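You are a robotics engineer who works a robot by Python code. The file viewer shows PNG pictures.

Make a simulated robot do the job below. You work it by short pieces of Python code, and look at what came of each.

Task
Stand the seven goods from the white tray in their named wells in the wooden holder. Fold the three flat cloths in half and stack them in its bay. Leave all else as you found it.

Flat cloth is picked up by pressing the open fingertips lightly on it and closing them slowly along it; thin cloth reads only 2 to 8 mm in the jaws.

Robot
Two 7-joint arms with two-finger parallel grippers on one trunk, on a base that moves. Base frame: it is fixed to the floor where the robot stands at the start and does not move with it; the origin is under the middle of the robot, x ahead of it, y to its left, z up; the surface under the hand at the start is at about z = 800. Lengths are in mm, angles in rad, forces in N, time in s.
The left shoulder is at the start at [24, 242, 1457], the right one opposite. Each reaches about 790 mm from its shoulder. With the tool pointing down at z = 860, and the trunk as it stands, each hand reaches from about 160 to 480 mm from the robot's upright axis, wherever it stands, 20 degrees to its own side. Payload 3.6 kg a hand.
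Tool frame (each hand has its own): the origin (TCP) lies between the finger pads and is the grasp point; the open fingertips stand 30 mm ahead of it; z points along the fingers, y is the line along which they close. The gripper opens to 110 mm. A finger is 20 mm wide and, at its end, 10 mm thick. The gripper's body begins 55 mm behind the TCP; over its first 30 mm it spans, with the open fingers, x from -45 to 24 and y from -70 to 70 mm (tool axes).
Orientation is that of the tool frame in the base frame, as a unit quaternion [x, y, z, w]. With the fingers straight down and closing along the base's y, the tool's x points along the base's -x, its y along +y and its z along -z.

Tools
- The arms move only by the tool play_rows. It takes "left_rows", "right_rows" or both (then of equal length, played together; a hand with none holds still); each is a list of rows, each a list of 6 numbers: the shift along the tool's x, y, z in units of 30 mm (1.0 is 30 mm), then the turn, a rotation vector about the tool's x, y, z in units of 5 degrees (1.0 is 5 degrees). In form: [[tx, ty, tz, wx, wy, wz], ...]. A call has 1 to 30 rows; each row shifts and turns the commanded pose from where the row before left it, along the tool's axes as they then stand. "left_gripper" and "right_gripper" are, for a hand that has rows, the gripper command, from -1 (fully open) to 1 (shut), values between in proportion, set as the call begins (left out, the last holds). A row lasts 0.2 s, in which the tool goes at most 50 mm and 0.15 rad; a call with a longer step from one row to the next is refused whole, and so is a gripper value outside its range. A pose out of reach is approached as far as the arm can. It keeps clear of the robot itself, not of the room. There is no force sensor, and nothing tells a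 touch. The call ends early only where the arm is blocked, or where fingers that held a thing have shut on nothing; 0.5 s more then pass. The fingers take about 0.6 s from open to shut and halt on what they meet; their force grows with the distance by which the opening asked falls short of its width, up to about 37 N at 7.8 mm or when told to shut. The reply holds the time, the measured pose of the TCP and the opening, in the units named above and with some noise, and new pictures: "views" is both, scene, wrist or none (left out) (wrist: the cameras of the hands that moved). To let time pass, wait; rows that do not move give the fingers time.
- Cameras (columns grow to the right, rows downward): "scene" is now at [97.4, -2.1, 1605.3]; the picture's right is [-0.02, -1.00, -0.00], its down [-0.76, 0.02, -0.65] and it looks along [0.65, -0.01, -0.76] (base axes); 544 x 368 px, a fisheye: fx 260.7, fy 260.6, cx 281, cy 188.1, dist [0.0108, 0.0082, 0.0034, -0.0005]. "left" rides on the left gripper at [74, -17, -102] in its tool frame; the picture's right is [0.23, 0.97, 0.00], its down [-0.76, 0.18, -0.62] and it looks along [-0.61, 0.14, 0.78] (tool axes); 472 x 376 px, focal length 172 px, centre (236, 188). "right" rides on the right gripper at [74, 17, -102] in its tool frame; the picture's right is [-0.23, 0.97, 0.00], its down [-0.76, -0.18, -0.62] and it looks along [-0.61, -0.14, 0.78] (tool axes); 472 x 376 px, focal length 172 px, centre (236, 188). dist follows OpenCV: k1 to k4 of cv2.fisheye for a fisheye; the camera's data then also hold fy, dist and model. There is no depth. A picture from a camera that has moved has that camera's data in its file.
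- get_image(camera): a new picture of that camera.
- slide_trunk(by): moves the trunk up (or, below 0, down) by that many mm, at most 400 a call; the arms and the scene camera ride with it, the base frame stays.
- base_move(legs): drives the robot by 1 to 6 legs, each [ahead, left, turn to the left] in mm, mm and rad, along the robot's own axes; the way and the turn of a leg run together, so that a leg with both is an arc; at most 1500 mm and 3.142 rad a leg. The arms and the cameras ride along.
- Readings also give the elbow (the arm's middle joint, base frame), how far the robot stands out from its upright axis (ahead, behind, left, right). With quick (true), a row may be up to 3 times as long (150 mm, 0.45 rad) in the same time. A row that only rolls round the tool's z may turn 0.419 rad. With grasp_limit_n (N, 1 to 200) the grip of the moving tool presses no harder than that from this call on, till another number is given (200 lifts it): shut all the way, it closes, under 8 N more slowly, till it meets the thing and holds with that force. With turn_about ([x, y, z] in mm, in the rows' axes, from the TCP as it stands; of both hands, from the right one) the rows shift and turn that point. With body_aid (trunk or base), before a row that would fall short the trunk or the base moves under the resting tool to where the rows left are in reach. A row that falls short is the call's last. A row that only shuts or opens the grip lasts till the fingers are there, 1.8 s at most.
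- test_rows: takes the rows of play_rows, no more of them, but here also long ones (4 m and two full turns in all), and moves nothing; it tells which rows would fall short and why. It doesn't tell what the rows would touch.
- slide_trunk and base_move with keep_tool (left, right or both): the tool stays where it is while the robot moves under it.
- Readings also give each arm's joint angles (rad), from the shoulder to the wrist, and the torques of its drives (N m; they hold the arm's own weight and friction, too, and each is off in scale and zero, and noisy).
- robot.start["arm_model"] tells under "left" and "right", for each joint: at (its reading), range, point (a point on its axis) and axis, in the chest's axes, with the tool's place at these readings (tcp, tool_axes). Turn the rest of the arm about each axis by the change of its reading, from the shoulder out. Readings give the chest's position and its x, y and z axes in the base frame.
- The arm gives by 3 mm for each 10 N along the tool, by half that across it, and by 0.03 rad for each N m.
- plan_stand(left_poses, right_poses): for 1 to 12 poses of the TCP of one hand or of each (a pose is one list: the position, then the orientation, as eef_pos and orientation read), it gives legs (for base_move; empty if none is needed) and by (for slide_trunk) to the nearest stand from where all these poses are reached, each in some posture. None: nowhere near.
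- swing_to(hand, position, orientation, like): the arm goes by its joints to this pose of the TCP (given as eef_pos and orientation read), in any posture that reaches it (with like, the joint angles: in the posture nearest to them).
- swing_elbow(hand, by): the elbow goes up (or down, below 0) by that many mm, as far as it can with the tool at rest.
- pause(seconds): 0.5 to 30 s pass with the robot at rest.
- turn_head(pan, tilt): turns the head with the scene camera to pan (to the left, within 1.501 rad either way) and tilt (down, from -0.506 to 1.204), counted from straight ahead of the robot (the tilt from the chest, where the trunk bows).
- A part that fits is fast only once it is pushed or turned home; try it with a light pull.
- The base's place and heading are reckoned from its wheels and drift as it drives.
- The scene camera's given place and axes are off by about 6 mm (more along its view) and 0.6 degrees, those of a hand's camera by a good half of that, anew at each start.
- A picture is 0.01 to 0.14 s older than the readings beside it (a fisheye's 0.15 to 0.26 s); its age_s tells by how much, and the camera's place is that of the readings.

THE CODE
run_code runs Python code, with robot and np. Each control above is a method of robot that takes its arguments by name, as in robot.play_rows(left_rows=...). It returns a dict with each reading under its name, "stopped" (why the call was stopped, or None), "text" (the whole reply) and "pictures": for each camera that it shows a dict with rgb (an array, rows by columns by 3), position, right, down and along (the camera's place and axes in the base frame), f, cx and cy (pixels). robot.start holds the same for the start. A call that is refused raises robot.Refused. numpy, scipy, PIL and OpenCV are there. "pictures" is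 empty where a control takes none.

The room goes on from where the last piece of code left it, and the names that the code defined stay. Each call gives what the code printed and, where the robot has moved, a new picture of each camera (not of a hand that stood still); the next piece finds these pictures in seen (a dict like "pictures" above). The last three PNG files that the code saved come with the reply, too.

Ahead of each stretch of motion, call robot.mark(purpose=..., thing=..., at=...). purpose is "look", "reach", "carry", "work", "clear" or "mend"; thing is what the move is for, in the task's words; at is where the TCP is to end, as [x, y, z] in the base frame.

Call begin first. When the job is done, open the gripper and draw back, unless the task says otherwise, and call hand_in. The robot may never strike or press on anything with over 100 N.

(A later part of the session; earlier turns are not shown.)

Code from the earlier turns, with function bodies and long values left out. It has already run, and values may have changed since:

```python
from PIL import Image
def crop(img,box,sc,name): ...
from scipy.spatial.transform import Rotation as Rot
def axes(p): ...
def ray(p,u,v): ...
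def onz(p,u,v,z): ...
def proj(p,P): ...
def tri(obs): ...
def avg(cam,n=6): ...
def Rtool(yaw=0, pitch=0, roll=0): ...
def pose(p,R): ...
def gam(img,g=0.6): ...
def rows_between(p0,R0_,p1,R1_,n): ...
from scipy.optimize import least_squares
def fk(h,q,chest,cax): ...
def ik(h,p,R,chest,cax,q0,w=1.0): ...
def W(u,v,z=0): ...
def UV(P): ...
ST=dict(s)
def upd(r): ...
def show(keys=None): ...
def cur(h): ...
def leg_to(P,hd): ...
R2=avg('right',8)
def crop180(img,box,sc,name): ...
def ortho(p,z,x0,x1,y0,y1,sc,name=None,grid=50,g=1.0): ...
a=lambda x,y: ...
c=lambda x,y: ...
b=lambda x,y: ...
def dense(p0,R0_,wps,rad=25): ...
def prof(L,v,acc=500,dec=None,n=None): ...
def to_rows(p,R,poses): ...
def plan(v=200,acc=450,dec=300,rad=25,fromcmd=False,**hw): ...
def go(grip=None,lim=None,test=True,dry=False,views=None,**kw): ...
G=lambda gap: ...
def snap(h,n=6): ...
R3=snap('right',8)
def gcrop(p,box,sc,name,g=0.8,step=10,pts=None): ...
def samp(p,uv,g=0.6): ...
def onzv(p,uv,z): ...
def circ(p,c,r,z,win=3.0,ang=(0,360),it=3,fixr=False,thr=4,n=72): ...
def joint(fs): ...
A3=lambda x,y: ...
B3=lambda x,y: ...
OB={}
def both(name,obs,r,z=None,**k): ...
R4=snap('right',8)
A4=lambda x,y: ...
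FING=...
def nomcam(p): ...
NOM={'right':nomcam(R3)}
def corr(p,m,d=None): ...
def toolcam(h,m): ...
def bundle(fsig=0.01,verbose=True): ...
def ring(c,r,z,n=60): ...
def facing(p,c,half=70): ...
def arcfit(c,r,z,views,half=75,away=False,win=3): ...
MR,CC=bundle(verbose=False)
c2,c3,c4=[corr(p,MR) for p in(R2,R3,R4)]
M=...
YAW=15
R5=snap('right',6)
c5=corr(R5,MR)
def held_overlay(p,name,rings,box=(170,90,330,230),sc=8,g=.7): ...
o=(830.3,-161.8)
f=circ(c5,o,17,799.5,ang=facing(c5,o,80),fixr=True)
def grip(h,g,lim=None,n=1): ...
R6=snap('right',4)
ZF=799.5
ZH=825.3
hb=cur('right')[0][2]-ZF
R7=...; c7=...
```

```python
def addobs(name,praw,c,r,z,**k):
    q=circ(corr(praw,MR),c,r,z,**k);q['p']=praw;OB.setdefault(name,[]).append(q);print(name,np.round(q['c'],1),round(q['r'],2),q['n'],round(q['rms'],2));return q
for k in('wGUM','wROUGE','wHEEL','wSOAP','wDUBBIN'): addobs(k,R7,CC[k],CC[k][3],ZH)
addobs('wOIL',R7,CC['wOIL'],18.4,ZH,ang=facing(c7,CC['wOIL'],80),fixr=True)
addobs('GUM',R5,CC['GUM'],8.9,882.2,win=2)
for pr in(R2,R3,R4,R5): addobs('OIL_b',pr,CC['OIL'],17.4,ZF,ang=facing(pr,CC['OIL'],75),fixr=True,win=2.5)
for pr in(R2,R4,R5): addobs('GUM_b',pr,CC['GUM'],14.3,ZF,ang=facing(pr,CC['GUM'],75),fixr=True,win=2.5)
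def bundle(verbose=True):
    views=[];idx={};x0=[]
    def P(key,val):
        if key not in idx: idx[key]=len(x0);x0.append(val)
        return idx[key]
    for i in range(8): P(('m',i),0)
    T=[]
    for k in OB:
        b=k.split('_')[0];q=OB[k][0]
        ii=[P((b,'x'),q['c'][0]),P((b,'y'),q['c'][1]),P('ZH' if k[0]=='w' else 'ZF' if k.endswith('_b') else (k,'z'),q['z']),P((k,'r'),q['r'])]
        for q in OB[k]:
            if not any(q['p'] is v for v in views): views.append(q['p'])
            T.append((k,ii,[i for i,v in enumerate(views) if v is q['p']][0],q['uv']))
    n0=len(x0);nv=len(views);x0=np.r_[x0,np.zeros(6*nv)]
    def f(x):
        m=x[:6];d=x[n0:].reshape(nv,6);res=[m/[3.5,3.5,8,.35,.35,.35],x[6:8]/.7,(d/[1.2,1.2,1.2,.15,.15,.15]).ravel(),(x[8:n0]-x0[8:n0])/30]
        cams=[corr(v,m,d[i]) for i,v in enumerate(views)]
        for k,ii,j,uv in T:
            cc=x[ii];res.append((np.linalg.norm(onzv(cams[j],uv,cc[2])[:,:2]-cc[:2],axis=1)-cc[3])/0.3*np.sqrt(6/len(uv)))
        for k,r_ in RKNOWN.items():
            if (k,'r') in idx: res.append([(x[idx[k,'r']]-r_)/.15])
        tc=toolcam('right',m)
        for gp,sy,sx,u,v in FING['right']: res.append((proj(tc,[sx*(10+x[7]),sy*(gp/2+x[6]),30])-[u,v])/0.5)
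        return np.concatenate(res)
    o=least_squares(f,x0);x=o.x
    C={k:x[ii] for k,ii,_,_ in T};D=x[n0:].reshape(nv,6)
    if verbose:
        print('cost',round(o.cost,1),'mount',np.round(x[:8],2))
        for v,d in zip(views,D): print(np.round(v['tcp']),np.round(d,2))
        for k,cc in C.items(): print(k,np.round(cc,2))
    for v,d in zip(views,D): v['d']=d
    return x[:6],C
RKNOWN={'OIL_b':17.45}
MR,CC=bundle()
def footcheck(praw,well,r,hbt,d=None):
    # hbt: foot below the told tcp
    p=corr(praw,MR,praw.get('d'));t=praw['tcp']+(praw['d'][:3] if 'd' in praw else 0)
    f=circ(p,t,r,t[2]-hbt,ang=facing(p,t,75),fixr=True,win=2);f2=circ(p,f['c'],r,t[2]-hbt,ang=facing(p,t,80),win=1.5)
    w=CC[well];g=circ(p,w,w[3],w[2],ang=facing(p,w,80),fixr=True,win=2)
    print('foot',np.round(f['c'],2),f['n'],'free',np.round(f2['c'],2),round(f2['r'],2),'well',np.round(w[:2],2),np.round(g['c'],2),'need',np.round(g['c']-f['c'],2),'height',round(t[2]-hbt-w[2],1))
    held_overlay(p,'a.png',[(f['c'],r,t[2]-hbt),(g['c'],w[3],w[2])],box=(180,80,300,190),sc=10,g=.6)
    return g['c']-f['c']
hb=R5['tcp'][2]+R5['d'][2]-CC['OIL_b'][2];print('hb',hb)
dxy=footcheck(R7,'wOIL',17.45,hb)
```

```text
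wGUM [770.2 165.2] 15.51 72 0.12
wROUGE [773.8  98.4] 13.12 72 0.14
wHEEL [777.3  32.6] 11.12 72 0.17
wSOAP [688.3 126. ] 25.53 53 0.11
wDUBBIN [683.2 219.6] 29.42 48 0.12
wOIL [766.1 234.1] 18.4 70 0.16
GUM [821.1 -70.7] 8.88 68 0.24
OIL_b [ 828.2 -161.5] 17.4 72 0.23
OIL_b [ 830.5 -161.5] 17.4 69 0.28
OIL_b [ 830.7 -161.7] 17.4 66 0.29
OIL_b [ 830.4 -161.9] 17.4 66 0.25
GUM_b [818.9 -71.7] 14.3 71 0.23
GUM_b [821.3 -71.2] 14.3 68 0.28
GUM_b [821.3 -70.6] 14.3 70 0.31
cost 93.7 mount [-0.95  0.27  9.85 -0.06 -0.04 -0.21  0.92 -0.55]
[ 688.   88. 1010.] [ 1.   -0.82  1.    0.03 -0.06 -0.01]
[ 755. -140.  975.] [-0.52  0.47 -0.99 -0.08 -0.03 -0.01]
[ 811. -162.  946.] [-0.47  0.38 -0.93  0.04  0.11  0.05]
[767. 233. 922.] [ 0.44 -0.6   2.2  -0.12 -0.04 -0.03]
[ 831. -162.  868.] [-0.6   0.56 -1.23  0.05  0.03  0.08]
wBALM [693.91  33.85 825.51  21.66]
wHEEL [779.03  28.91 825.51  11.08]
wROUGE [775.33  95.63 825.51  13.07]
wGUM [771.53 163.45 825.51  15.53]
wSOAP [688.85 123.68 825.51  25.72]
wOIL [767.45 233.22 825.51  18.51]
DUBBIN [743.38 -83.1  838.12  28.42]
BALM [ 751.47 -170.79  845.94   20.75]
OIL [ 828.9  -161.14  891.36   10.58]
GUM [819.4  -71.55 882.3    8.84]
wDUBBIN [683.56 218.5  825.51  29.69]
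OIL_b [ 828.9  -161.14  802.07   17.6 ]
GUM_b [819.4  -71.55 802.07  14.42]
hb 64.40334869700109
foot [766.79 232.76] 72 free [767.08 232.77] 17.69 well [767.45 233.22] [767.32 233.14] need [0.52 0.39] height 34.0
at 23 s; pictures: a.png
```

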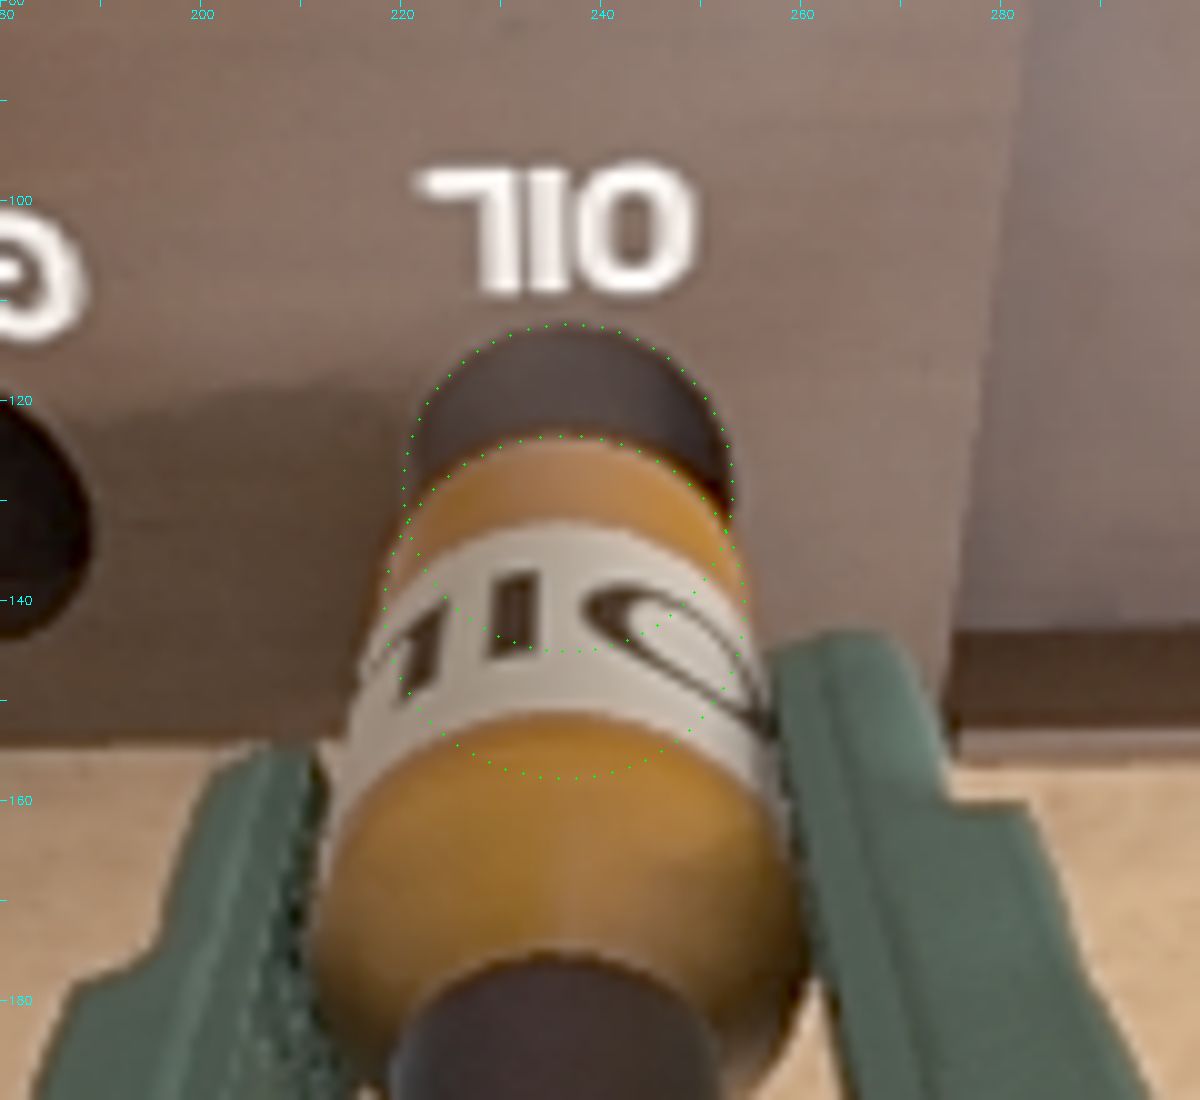

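```python
def camtcp(p,h='right'):
    n=NOM[h];R=axes(p).T@n['ax'];U_,_,V_=np.linalg.svd(R);R=U_@V_
    return np.array(p['position'])-R@n['position'],R
def snap(h,n=6):
    p=avg(h,n);p['gap']=ST[h+'_finger_gap']
    if h in NOM:
        p['tcp'],p['R']=camtcp(p,h);print('tcp by cam',np.round(p['tcp'],2),'reading',ST[h+'_eef_pos'])
        ST[h+'_eef_pos']=list(p['tcp']);ST[h+'_orientation']=list(Rot.from_matrix(p['R']).as_quat())
    else: p['tcp'],p['R']=cur(h)
    return p
for p in (R2,R3,R4,R5,R6,R7): print(np.round(p['tcp'],1),np.round(camtcp(p)[0],2))
print([np.round(robot.get_image(camera='right')['pictures']['right']['position'],2) for _ in range(3)])
t7=camtcp(R7)[0]
ST['right_eef_pos']=list(t7)
r=go(right=[(t7+[dxy[0],dxy[1],-27],Rtool(YAW))],v=80,dec=120)
R8=snap('right',8);c8=corr(R8,MR)
for k in('wGUM','wROUGE','wHEEL','wSOAP','wDUBBIN'): addobs(k,R8,CC[k],CC[k][3],ZH-2)
for p in (R2,R3,R4,R5,R6,R7): p['tcp'],p['R']=camtcp(p)
MR,CC=bundle();hb=R5['tcp'][2]+R5['d'][2]-CC['OIL_b'][2]
p=corr(R8,MR,R8['d']);t=R8['tcp']+R8['d'][:3];f=circ(p,t,17.45,t[2]-hb,ang=facing(p,t,75),fixr=True,win=1.2)
print('foot',f['c'],'well',CC['wOIL'],'h',t[2]-hb-CC['wOIL'][2])
held_overlay(p,'a.png',[(f['c'],17.45,t[2]-hb),(CC['wOIL'],18.5,CC['wOIL'][2])],box=(200,100,275,160),sc=16,g=.6)
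```

```text
[ 688.4   87.8 1009.7] [ 688.67   87.99 1009.66]
[ 755.3 -140.   975.4] [ 755.1  -140.05  975.28]
[ 810.6 -162.1  946. ] [ 810.64 -162.01  946.09]
[ 831.4 -161.5  867.7] [ 831.35 -161.47  867.43]
[ 830.4 -161.3  867.3] [ 830.24 -161.27  867.11]
[767.3 233.4 921.7] [767.09 233.64 921.69]
[array([ 690.7,  232.1, 1023.1]), array([ 690.7,  232.1, 1023.1]), array([ 690.7,  232.1, 1023.1])]
right n 4 pos [768.2 233.1 894.3] err [ 0.6 -0.9 -0.4] rot [0.2 0.  0.3] gap 34.6 q [0.988, -0.248, 0.656, 1.068, 1.756, 2.145, 2.403] elb [495.0, 138.0, 1062.9]
tcp by cam [768.2  233.22 894.47] reading [768.2, 233.1, 894.3]
wGUM [770.9 163.8] 15.76 72 0.1
wROUGE [774.5  96.3] 13.25 72 0.12
wHEEL [778.1  29.9] 11.26 72 0.13
wSOAP [688.1 124.1] 25.81 46 0.1
wDUBBIN [682.8 218.7] 29.81 44 0.13
cost 102.8 mount [-0.84  0.19  9.89 -0.08 -0.08 -0.25  0.91 -0.55]
[ 689.   88. 1010.] [ 0.84 -0.69  0.61  0.04 -0.04 -0.01]
[ 755. -140.  975.] [-0.64  0.43 -1.18 -0.05 -0.03 -0.01]
[ 811. -162.  946.] [-0.5   0.29 -1.11  0.07  0.12  0.05]
[767. 234. 922.] [ 0.37 -0.64  1.72 -0.08 -0.02 -0.02]
[768. 233. 894.] [ 0.35  0.07  1.47 -0.13 -0.07  0.02]
[ 831. -161.  867.] [-0.58  0.53 -1.46  0.06  0.05  0.08]
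wBALM [693.85  33.89 825.03  21.67]
wHEEL [779.01  29.   825.03  11.13]
wROUGE [775.28  95.73 825.03  13.13]
wGUM [771.48 163.51 825.03  15.59]
wSOAP [688.79 123.73 825.03  25.75]
wOIL [767.37 233.28 825.03  18.51]
DUBBIN [743.37 -83.1  837.69  28.44]
BALM [ 751.48 -170.84  845.54   20.77]
OIL [ 828.94 -161.16  891.01   10.59]
GUM [819.41 -71.53 881.93   8.84]
wDUBBIN [683.49 218.48 825.03  29.7 ]
OIL_b [ 828.94 -161.16  801.73   17.6 ]
GUM_b [819.41 -71.53 801.73  14.44]
foot [767.71457145 233.03870978] well [767.36701279 233.27566424 825.02729005  18.51273775] h 6.66675949922751
at 24 s; pictures: scene, right, a.png
```

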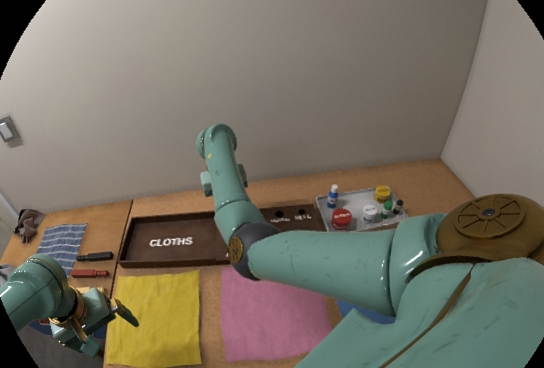

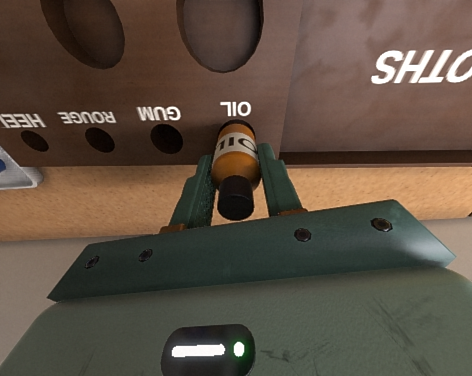

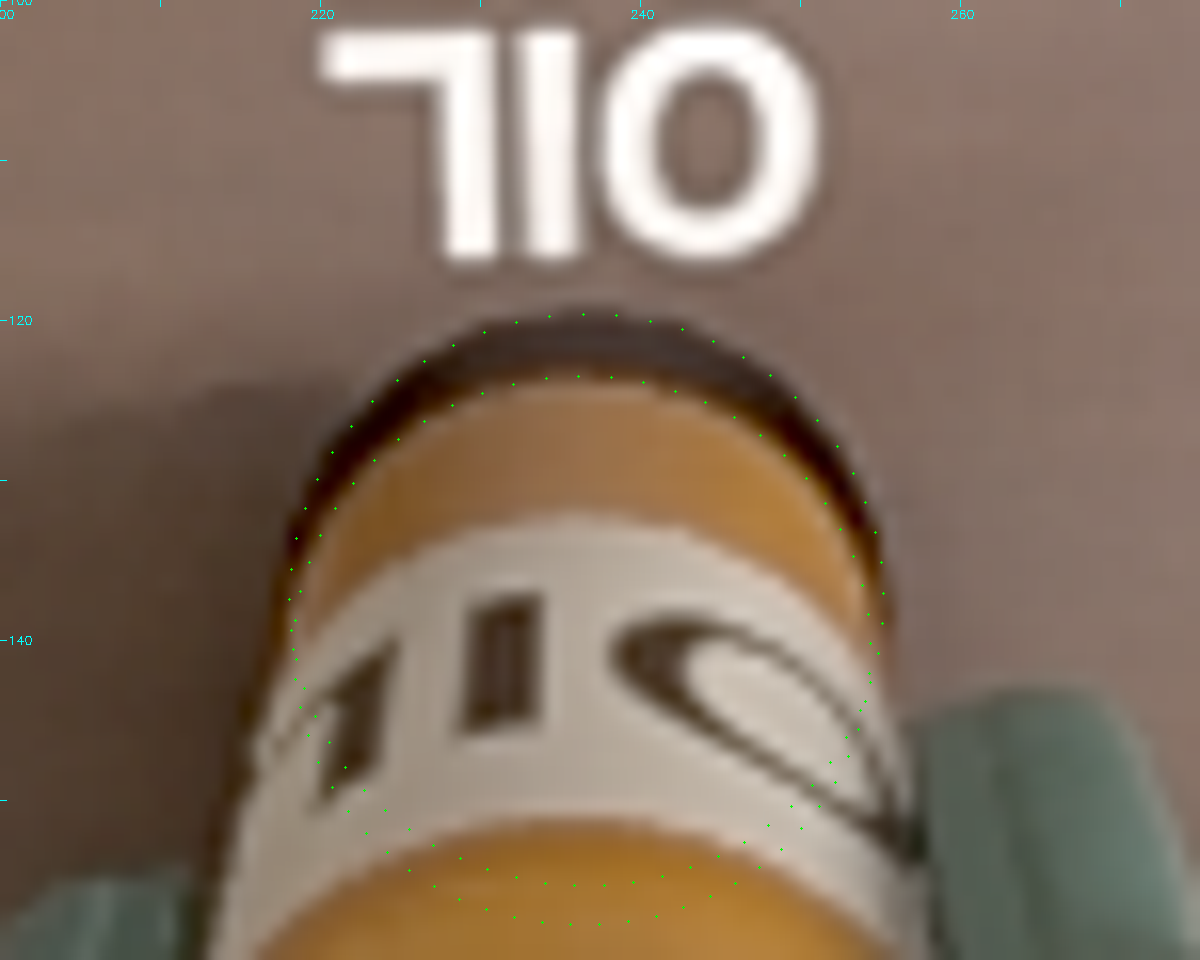

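```python
def shift(h,d,**k):
    p,R=cur(h);return go(**{h:[(p+np.array(d,float),R)]},**k)
tq0=ST['right_joint torques']
r=shift('right',[-0.3,0.2,-26.5],v=40,dec=100)
R9=snap('right',4);print(tq0,ST['right_joint torques'])
Image.fromarray(np.hstack([np.array(Image.fromarray(gam(p['rgb'],.6)).crop((195,100,280,225)).resize((680,1000),Image.BICUBIC)) for p in (R8,R9)])).save('a.png')
```

```text
right n 5 pos [767.4 233.4 868.9] err [-0.5 -0.   0.9] rot [-0.1 -0.  -0.1] gap 34.6 q [0.972, -0.236, 0.675, 1.002, 1.822, 2.033, 2.485] elb [496.0, 133.1, 1058.2]
tcp by cam [767.47 233.47 868.84] reading [767.4, 233.4, 868.9]
[16.22, -0.33, -3.53, 5.32, -0.03, -0.09, -0.03] [15.76, 0.35, -3.22, 4.49, 0.04, -0.1, 0.0]
at 26 s; pictures: scene, right, a.png
```

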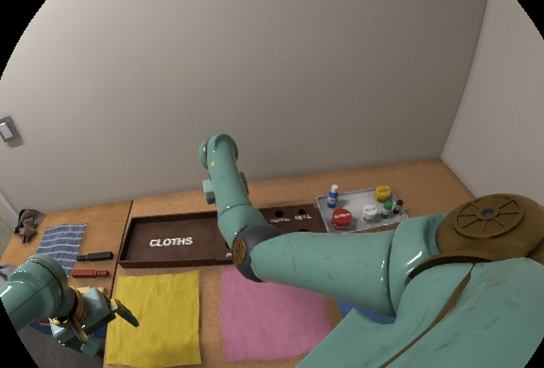

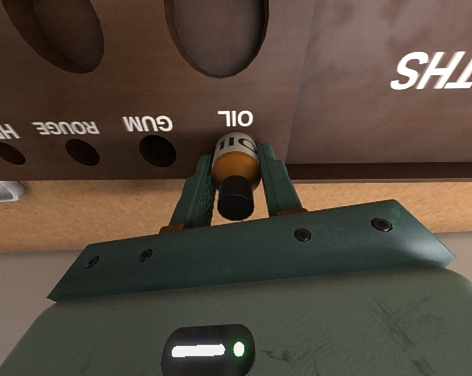

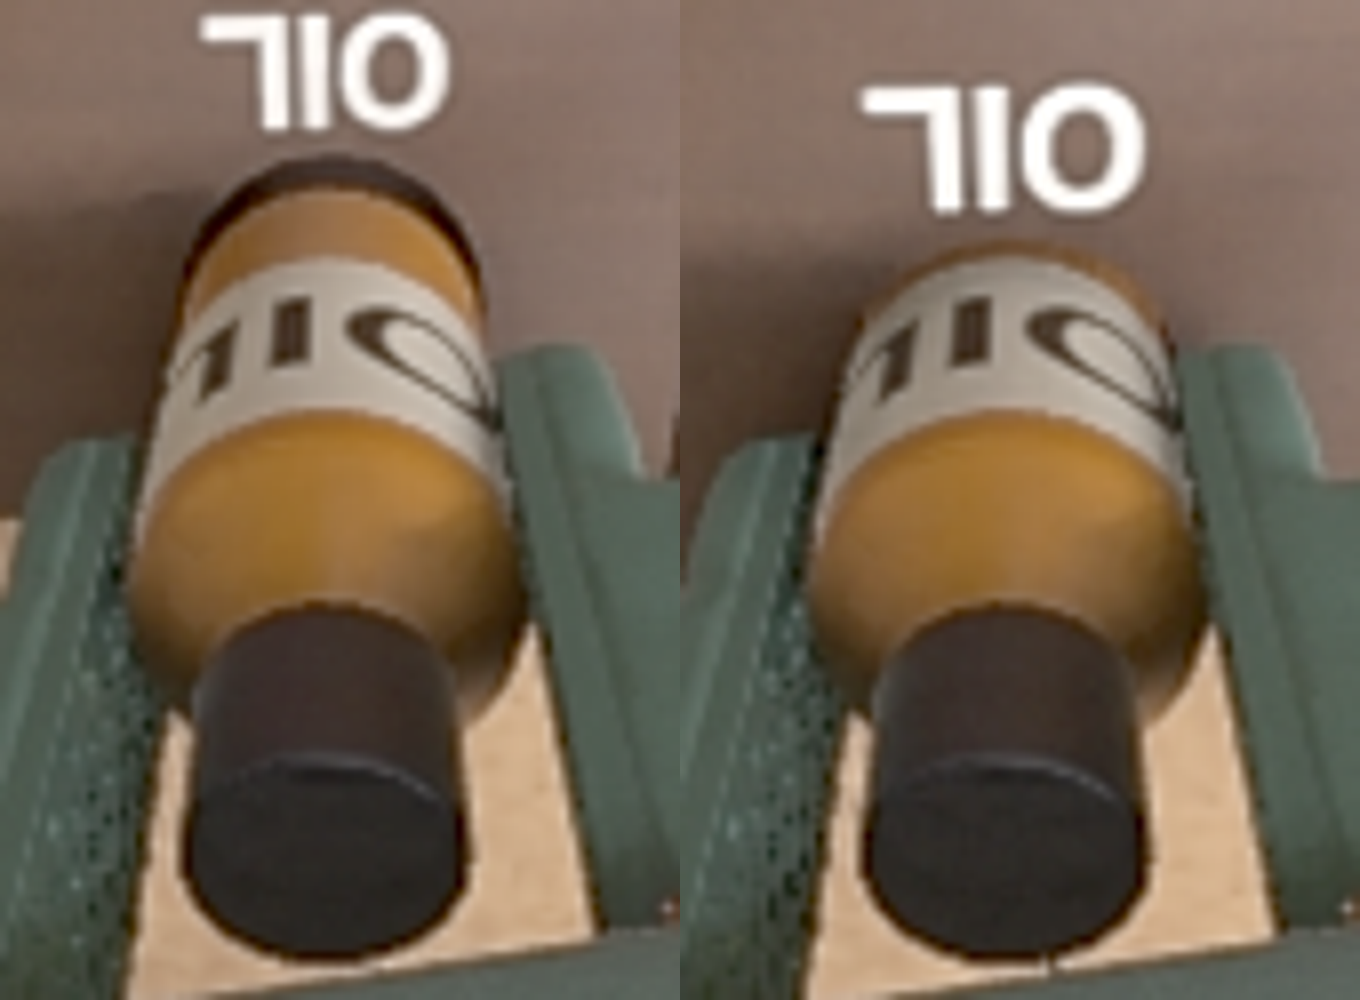

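```python
robot.mark(purpose='clear',thing='oil bottle',at=[767,233,940])
grip('right',G(54))
p0=cur('right')[0];g=np.array([820.0,-72.0])
robot.mark(purpose='reach',thing='gum bottle',at=[820,-72,864])
r=go(right=[((p0[0],p0[1],948),Rtool(YAW)),((g[0],g[1],945),Rtool(YAW)),((g[0],g[1],864),Rtool(YAW))],v=220,dec=200,rad=25)
R10=snap('right',6);c10=corr(R10,MR)
held_overlay(c10,'a.png',[(g,14.4,803),(g,14.4,853),(g,8.9,883.3)],box=(170,110,330,240))
q=addobs('GUM_b',R10,g,14.4,803,ang=facing(c10,g,75),fixr=True)
q=addobs('GUM',R10,g,8.9,883.3,win=2)
```

```text
gap 109.8 53.6 t 26.2
right n 15 pos [820.4 -71.  865.3] err [0.4 1.  1.3] rot [-0.1 -0.1 -0.1] gap 53.6 q [0.871, 0.112, 1.086, 1.283, 1.756, 2.171, 1.716] elb [548.8, 27.0, 1028.1]
tcp by cam [820.46 -70.9  865.25] reading [820.4, -71.0, 865.3]
GUM_b [819.6 -72.4] 14.4 68 0.2
GUM [819.5 -72.3] 8.44 64 0.25
at 30 s; pictures: scene, right, a.png
```

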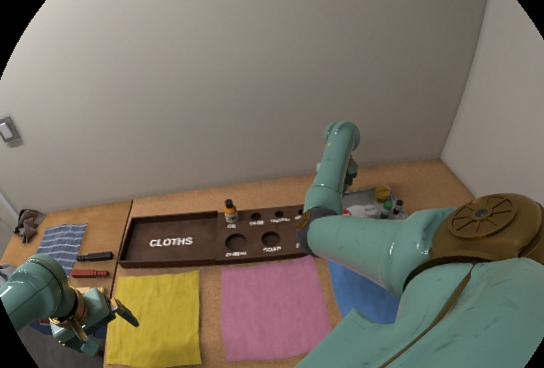

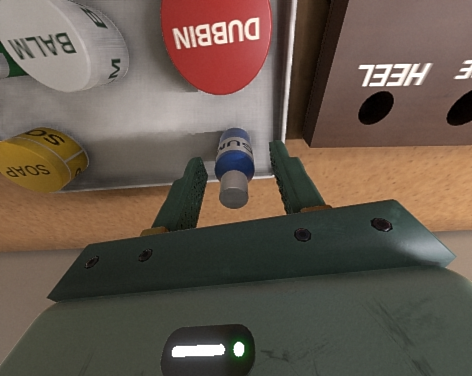

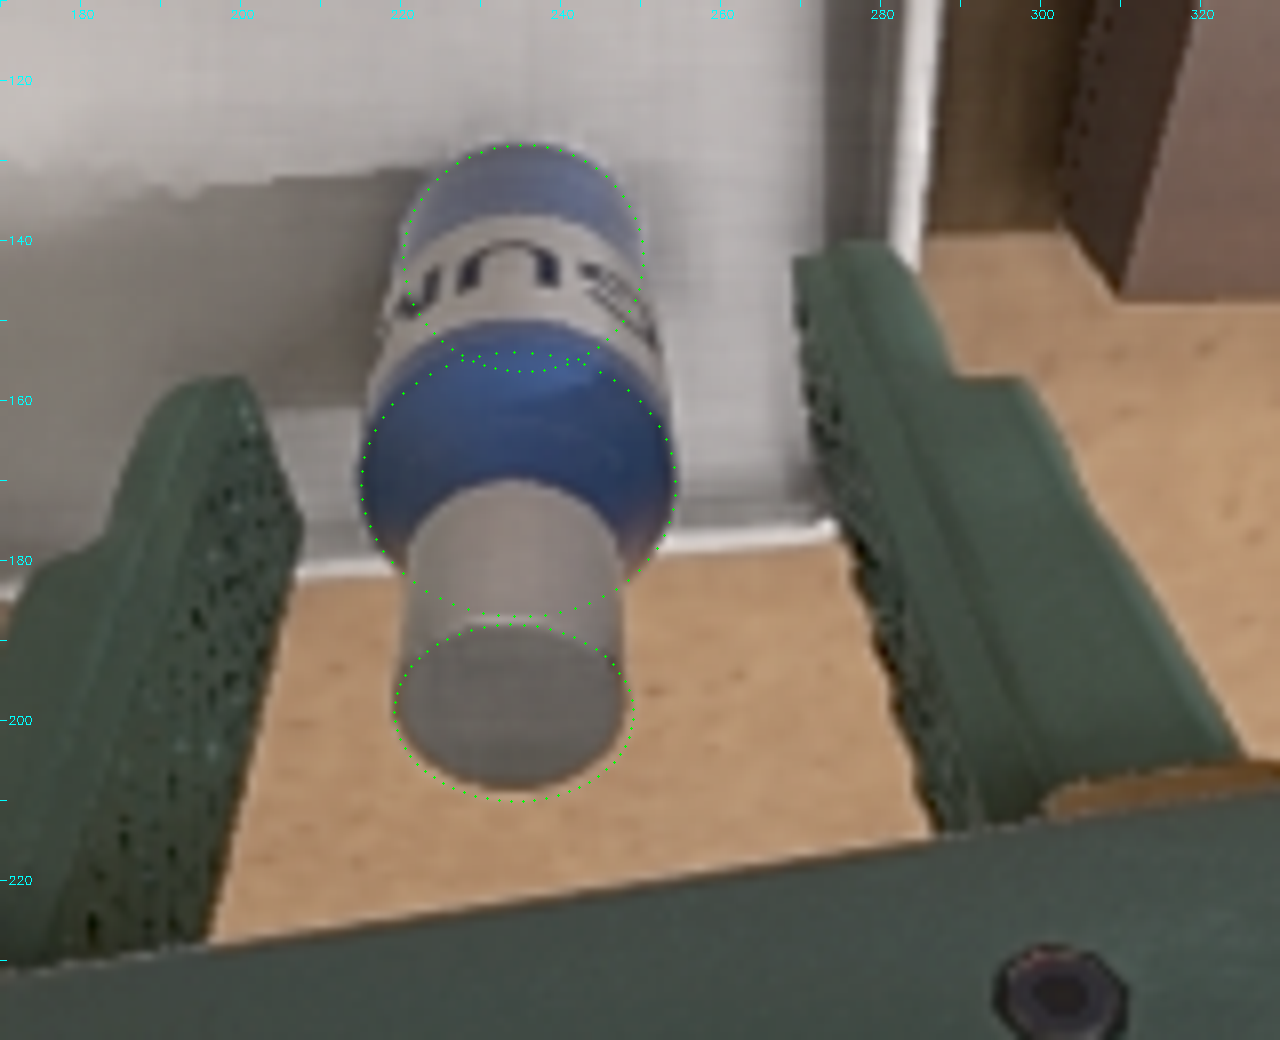

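```python
DH=np.array([0.35,-0.2,1.5]);DT=np.array([-0.55,0.45,-1.3])   # true-minus-told near the holder and the tray
FILLED={'wOIL'}
def pick_and_hover(name,well,wmin,wmax,zc,hover=12,via=[],lim=15,yaw=None):
    global hb
    yaw=YAW if yaw is None else yaw
    grip('right',1,lim)
    if not wmin<ST['right_finger_gap']<wmax: print('unexpected width');return None
    pg=snap('right',3);p0=pg['tcp'];hb=p0[2]+DT[2]-CC['OIL_b'][2];w=CC[well]
    off=np.zeros(2)
    tg=np.array([w[0],w[1],w[2]+hb+hover])-DH
    robot.mark(purpose='carry',thing=name+' to its well',at=[float(tg[0]),float(tg[1]),float(tg[2]-hover-20)])
    zt=max(zc+hb,tg[2]+15)
    r=go(right=[((p0[0],p0[1],zt),None)]+[((x,y,zt),Rtool(yaw)) for x,y in via]+[((tg[0],tg[1],zt),Rtool(yaw)),(tg,Rtool(yaw))],v=220,dec=220,rad=25)
    return pg
def localfix(praw,skip=()):
    # fits this view's pose error from the free wells in it
    p=corr(praw,MR,np.r_[DH,0,0,0]);fs=[]
    for k in CC:
        if k[0]=='w' and k not in FILLED and k not in skip:
            uv=proj(p,CC[k][:3])
            if -10<uv[0]<480 and -25<uv[1]<200:
                try:
                    q=circ(p,CC[k],CC[k][3],CC[k][2],win=2.5)
                    if q['n']>25 and abs(q['r']-CC[k][3])<.6: fs.append((k,q))
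                except Exception as e: pass
    def f(d):
        c=corr(praw,MR,d);return np.concatenate([(d-np.r_[DH,0,0,0])/[1,1,.8,.12,.12,.12]]+[(np.linalg.norm(onzv(c,q['uv'],CC[k][2])[:,:2]-CC[k][:2],axis=1)-CC[k][3])/.3*np.sqrt(6/len(q['uv'])) for k,q in fs])
    o=least_squares(f,np.r_[DH,0,0,0]);praw['d']=o.x;print('wells used',[k for k,_ in fs],'d',np.round(o.x,2),'cost',round(o.cost,1))
def footcheck(praw,well,r,hbt,box=(195,100,280,170),half=75):
    localfix(praw,skip=(well,))
    p=corr(praw,MR,praw['d']);t=praw['tcp']+praw['d'][:3]
    f=circ(p,t,r,t[2]-hbt,ang=facing(p,t,half),fixr=True,win=1.5)
    w=CC[well];g=circ(p,w,w[3],w[2],ang=facing(p,w,65),fixr=True,win=1.0)
    print('foot',np.round(f['c'],2),f['n'],'rel tcp',np.round(f['c']-t[:2],2),'well',np.round(w[:2],2),np.round(g['c'],2),'need',np.round(w[:2]-f['c'],2),np.round(g['c']-f['c'],2),'height',round(t[2]-hbt-w[2],1))
    held_overlay(p,'a.png',[(f['c'],r,t[2]-hbt),(w,w[3],w[2])],box=box,sc=int(1300/(box[2]-box[0])),g=.6)
    return (w[:2]+g['c'])/2-f['c'],t[2]-hbt-w[2]
pg=pick_and_hover('gum bottle','wGUM',25,32,858)
if pg is not None:
    R11=snap('right',8);dxy,hh=footcheck(R11,'wGUM',14.4,hb)
```

```text
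gap 109.8 28.9 t 31.1
tcp by cam [820.45 -71.33 864.99] reading [820.3, -71.5, 865.1]
right n 11 pos [770.  163.5 897.2] err [-1.1 -0.2 -0.3] rot [ 0.  -0.3 -0.1] gap 28.9 q [0.935, -0.269, 0.792, 1.307, 1.623, 2.222, 2.128] elb [483.1, 132.9, 1048.2]
tcp by cam [769.94 163.73 896.96] reading [770.0, 163.5, 897.2]
wells used ['wBALM', 'wHEEL', 'wROUGE', 'wSOAP', 'wDUBBIN'] d [ 0.   -0.42  1.99 -0.05  0.04 -0.  ] cost 6.5
foot [769.   163.26] 72 rel tcp [-0.94 -0.05] well [771.48 163.51] [771.21 163.36] need [2.48 0.24] [2.21 0.1 ] height 12.0
at 34 s; pictures: scene, right, a.png
```

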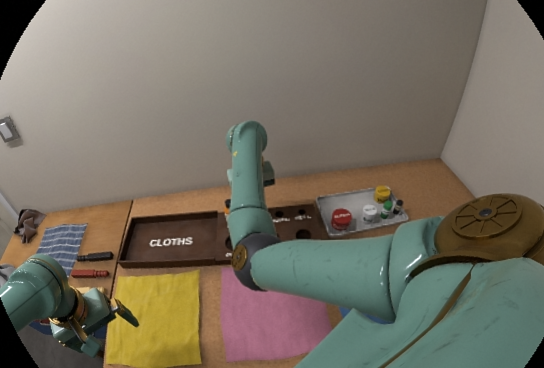

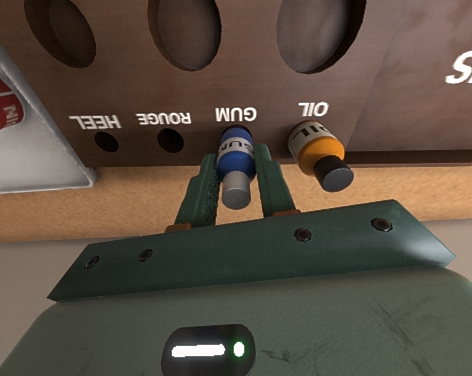

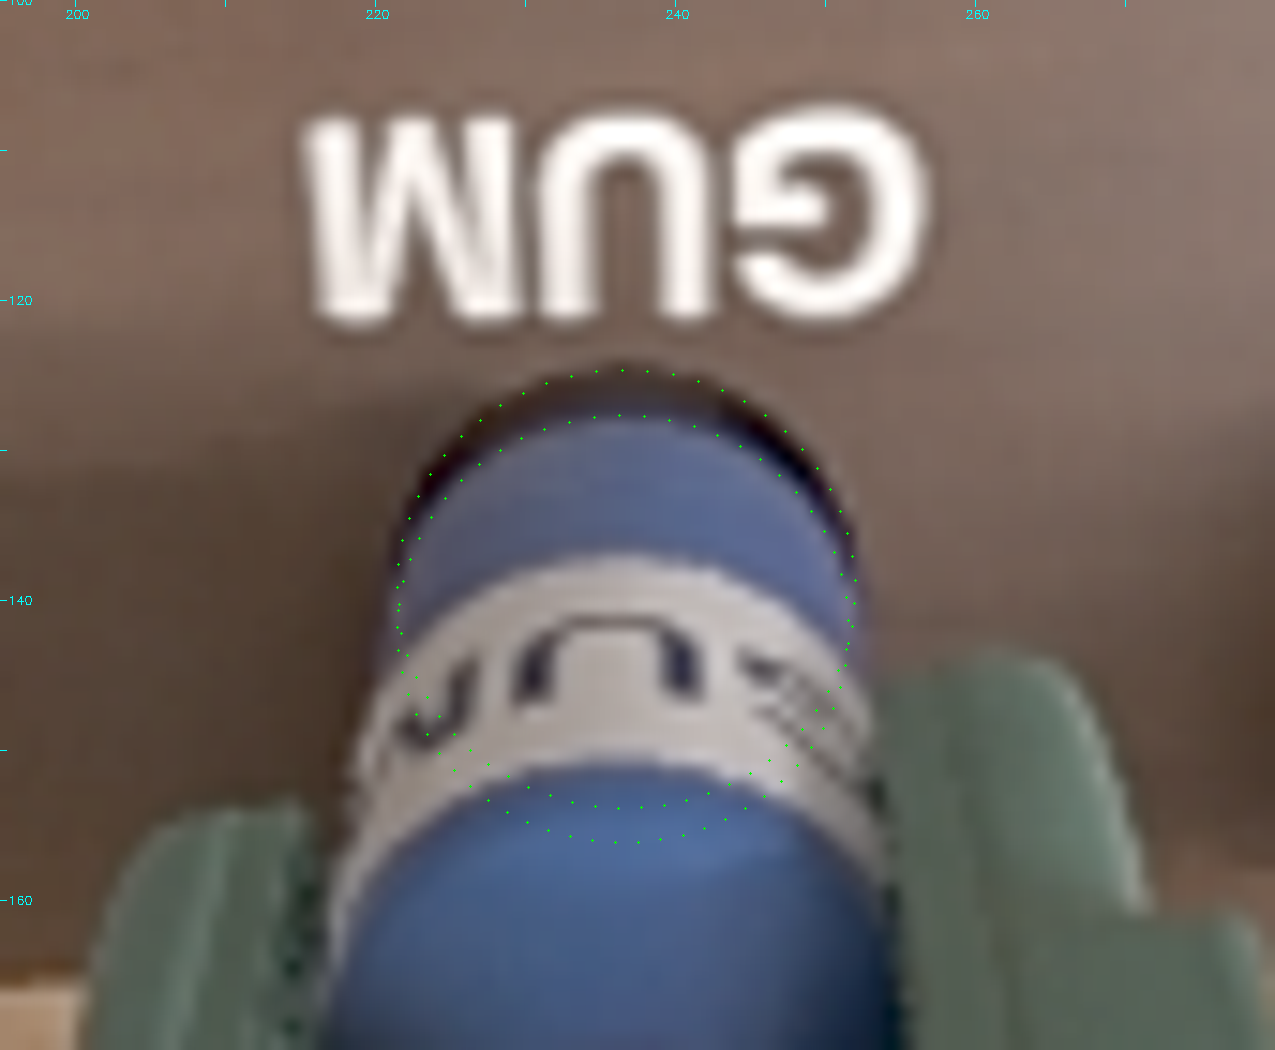

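```python
def settle_and_insert(well,r,dxy,hh,depth=20,tol=0.7,**k):
    if np.linalg.norm(dxy)>0.5:
        shift('right',[dxy[0],dxy[1],-(hh-5)],v=40,dec=100)
        p=snap('right',8);dxy,hh=footcheck(p,well,r,hb,**k)
        if np.linalg.norm(dxy)>1.3: print('not lined up');return dxy,hh
    else: p=snap('right',2)
    tq0=ST['right_joint torques'];p0,R_=cur('right');q=p0+[dxy[0],dxy[1],0]
    go(right=[(q+[0,0,-2],R_),(q+[0,0,-(hh+depth)],R_)],v=40,dec=100,rad=2)
    p2=snap('right',4);print(tq0,ST['right_joint torques'])
    Image.fromarray(np.hstack([np.array(Image.fromarray(gam(x['rgb'],.6)).crop((190,90,285,215)).resize((665,875),Image.BICUBIC)) for x in (p,p2)])).save('b.png')
settle_and_insert('wGUM',14.4,dxy,hh)
```

```text
right n 3 pos [772.6 163.5 889.8] err [ 0.3 -0.4 -0.2] rot [-0.1 -0.1 -0. ] gap 28.9 q [0.932, -0.257, 0.792, 1.281, 1.653, 2.19, 2.157] elb [485.0, 130.1, 1047.1]
tcp by cam [772.42 163.79 889.85] reading [772.6, 163.5, 889.8]
wells used ['wBALM', 'wHEEL', 'wROUGE', 'wSOAP', 'wDUBBIN'] d [-0.05 -0.59  1.15 -0.05  0.05  0.02] cost 6.1
foot [771.35 163.27] 71 rel tcp [-1.03  0.07] well [771.48 163.51] [771.18 163.4 ] need [0.13 0.24] [-0.17  0.13] height 4.0
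right n 5 pos [772.  164.  867.8] err [-0.4  0.   2. ] rot [-0.1 -0.1  0. ] gap 28.9 q [0.909, -0.244, 0.799, 1.229, 1.728, 2.101, 2.234] elb [485.1, 124.9, 1041.1]
tcp by cam [772.05 164.22 867.77] reading [772.0, 164.0, 867.8]
[15.63, 0.75, -4.22, 4.61, -0.08, -0.02, -0.03] [14.05, 0.72, -2.94, 3.79, 0.15, -0.07, 0.05]
at 36 s; pictures: scene, right, a.png, b.png
```

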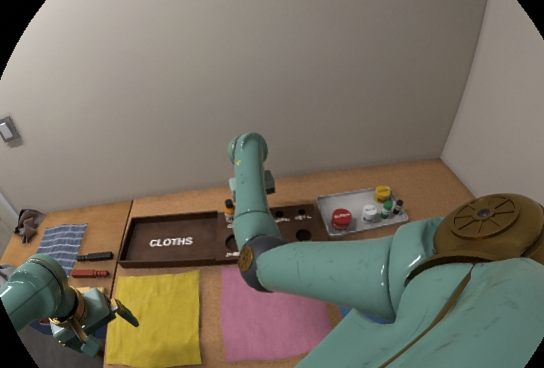

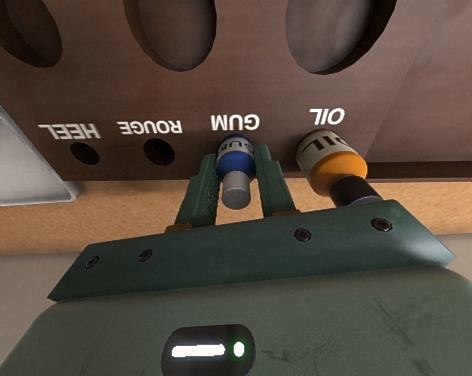

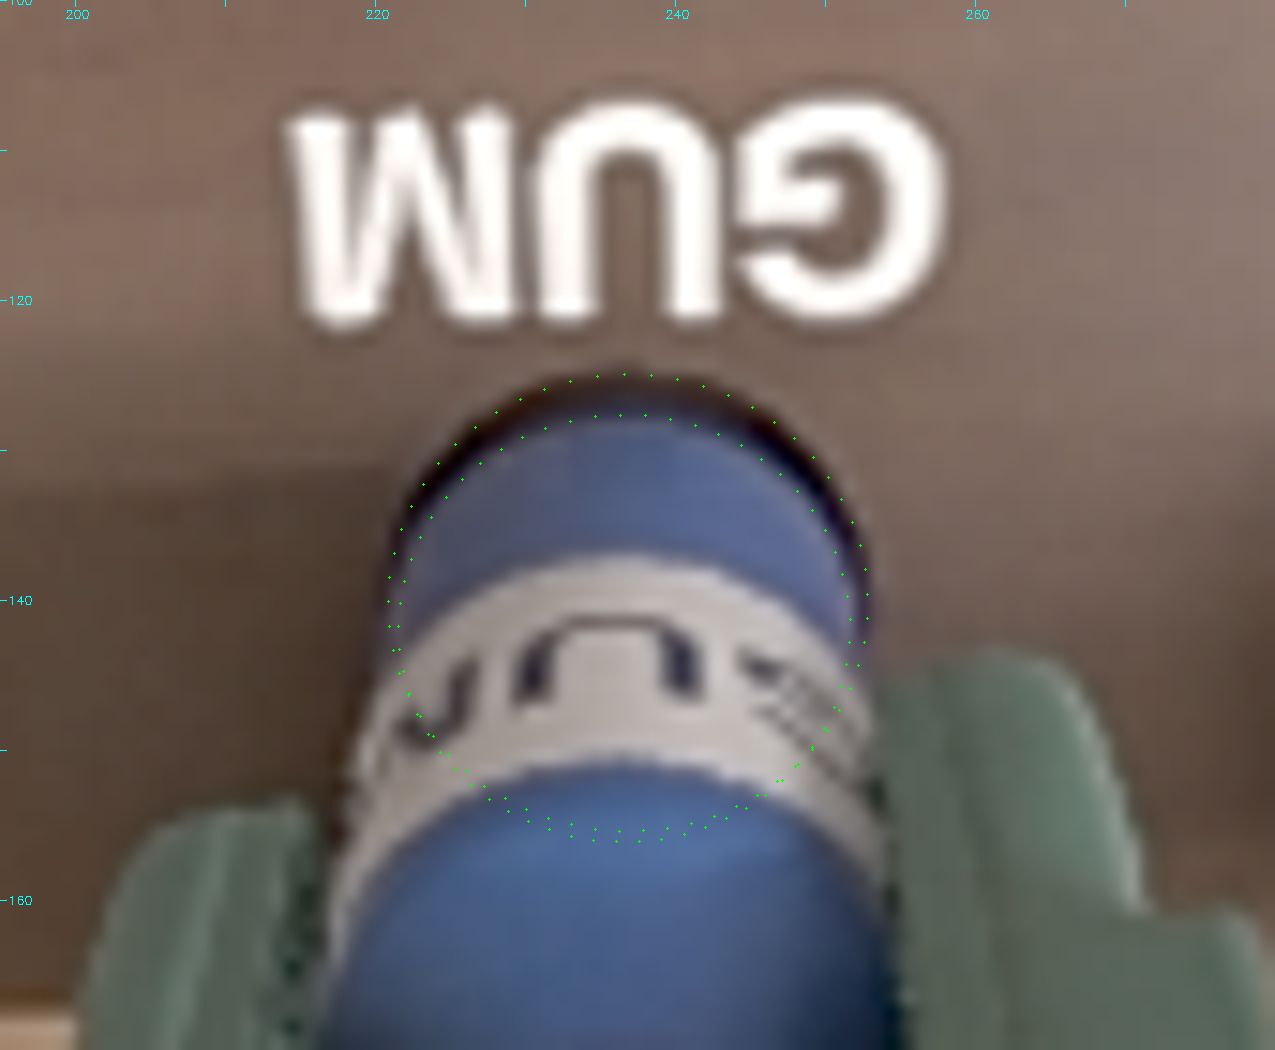

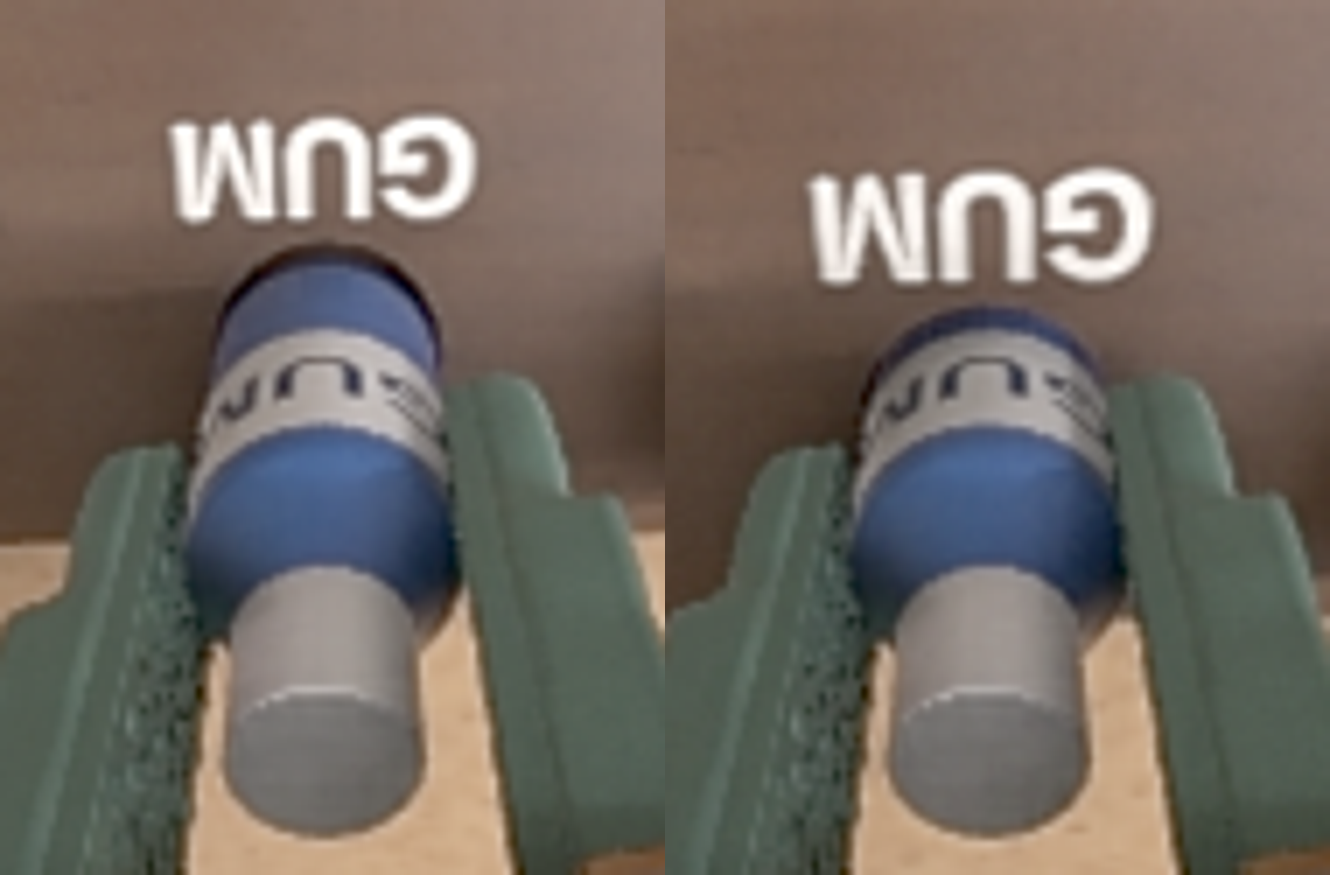

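```python
FILLED.add('wGUM')
R10['d']=np.r_[DT,0,0,0]
V={n:corr(p,MR,p['d']) for n,p in dict(c2=R2,c3=R3,c4=R4,c5=R5,c10=R10).items()}
def silfit(c,r,ztop,views,rt=None):
    out=[]
    for n in views:
        p=V[n]
        for z,an,rr in ((801.7,facing(p,c,70),r),(ztop,np.array(facing(p,c,80))+180,rt or r)):
            uv=proj(p,[c[0],c[1],z])
            try:
                q=circ(p,c,rr,z,ang=an,fixr=True,win=2.5,n=40);print(n,z,np.round(q['c'],1),q['n'],round(q['rms'],2))
            except Exception as e: print(n,z,'fail')
print('rouge');silfit((756,-231),12,856,['c3','c4','c5'])
print('heel');silfit((767.5,-277),10,849,['c3','c4','c5'])
print('soap');silfit((826.5,-241.5),24.5,846,['c3','c4','c5','c10'])
M=np.vstack([ring((756,-231),12,801.7),ring((756,-231),12,856),ring((767.5,-277),10,801.7),ring((767.5,-277),10,849),ring((826.5,-241.5),24.5,801.7),ring((826.5,-241.5),24.5,846)])
gcrop(R5,(0,0,200,200),6,'a.png',pts=proj(V['c5'],M),g=.6)
gcrop(R3,(110,90,200,190),11,'b.png',pts=proj(V['c3'],M),g=.6)
```

```text
rouge
c3 801.7 [ 757.2 -230.6] 40 0.17
c3 856 [ 758.3 -232.2] 37 0.2
c4 801.7 [ 757.5 -230.1] 40 0.19
c4 856 [ 757.8 -232.4] 38 0.21
c5 801.7 [ 757.1 -228.2] 22 0.4
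c5 856 [ 757.6 -232.8] 30 0.14
heel
c3 801.7 [ 768. -278.] 40 0.37
c3 849 [ 769.  -278.7] 40 0.17
c4 801.7 [ 768.3 -277.3] 33 0.41
c4 849 [ 768.8 -279.1] 40 0.13
c5 801.7 [ 765.4 -268.8] 10 0.37
c5 849 [ 768.8 -279.1] 15 0.05
soap
c3 801.7 [ 828.3 -244.9] 15 0.37
c3 846 [ 828.5 -240.9] 26 0.24
c4 801.7 [ 829.6 -242.7] 22 0.37
c4 846 [ 829.9 -241.7] 37 0.34
c5 801.7 [ 830.9 -244.2] 27 0.38
c5 846 [ 827.6 -239.5] 21 0.24
c10 801.7 [ 829.3 -243.6] 21 0.46
c10 846 [ 825.4 -237.6] 8 0.23
at 36 s; pictures: a.png, b.png
```

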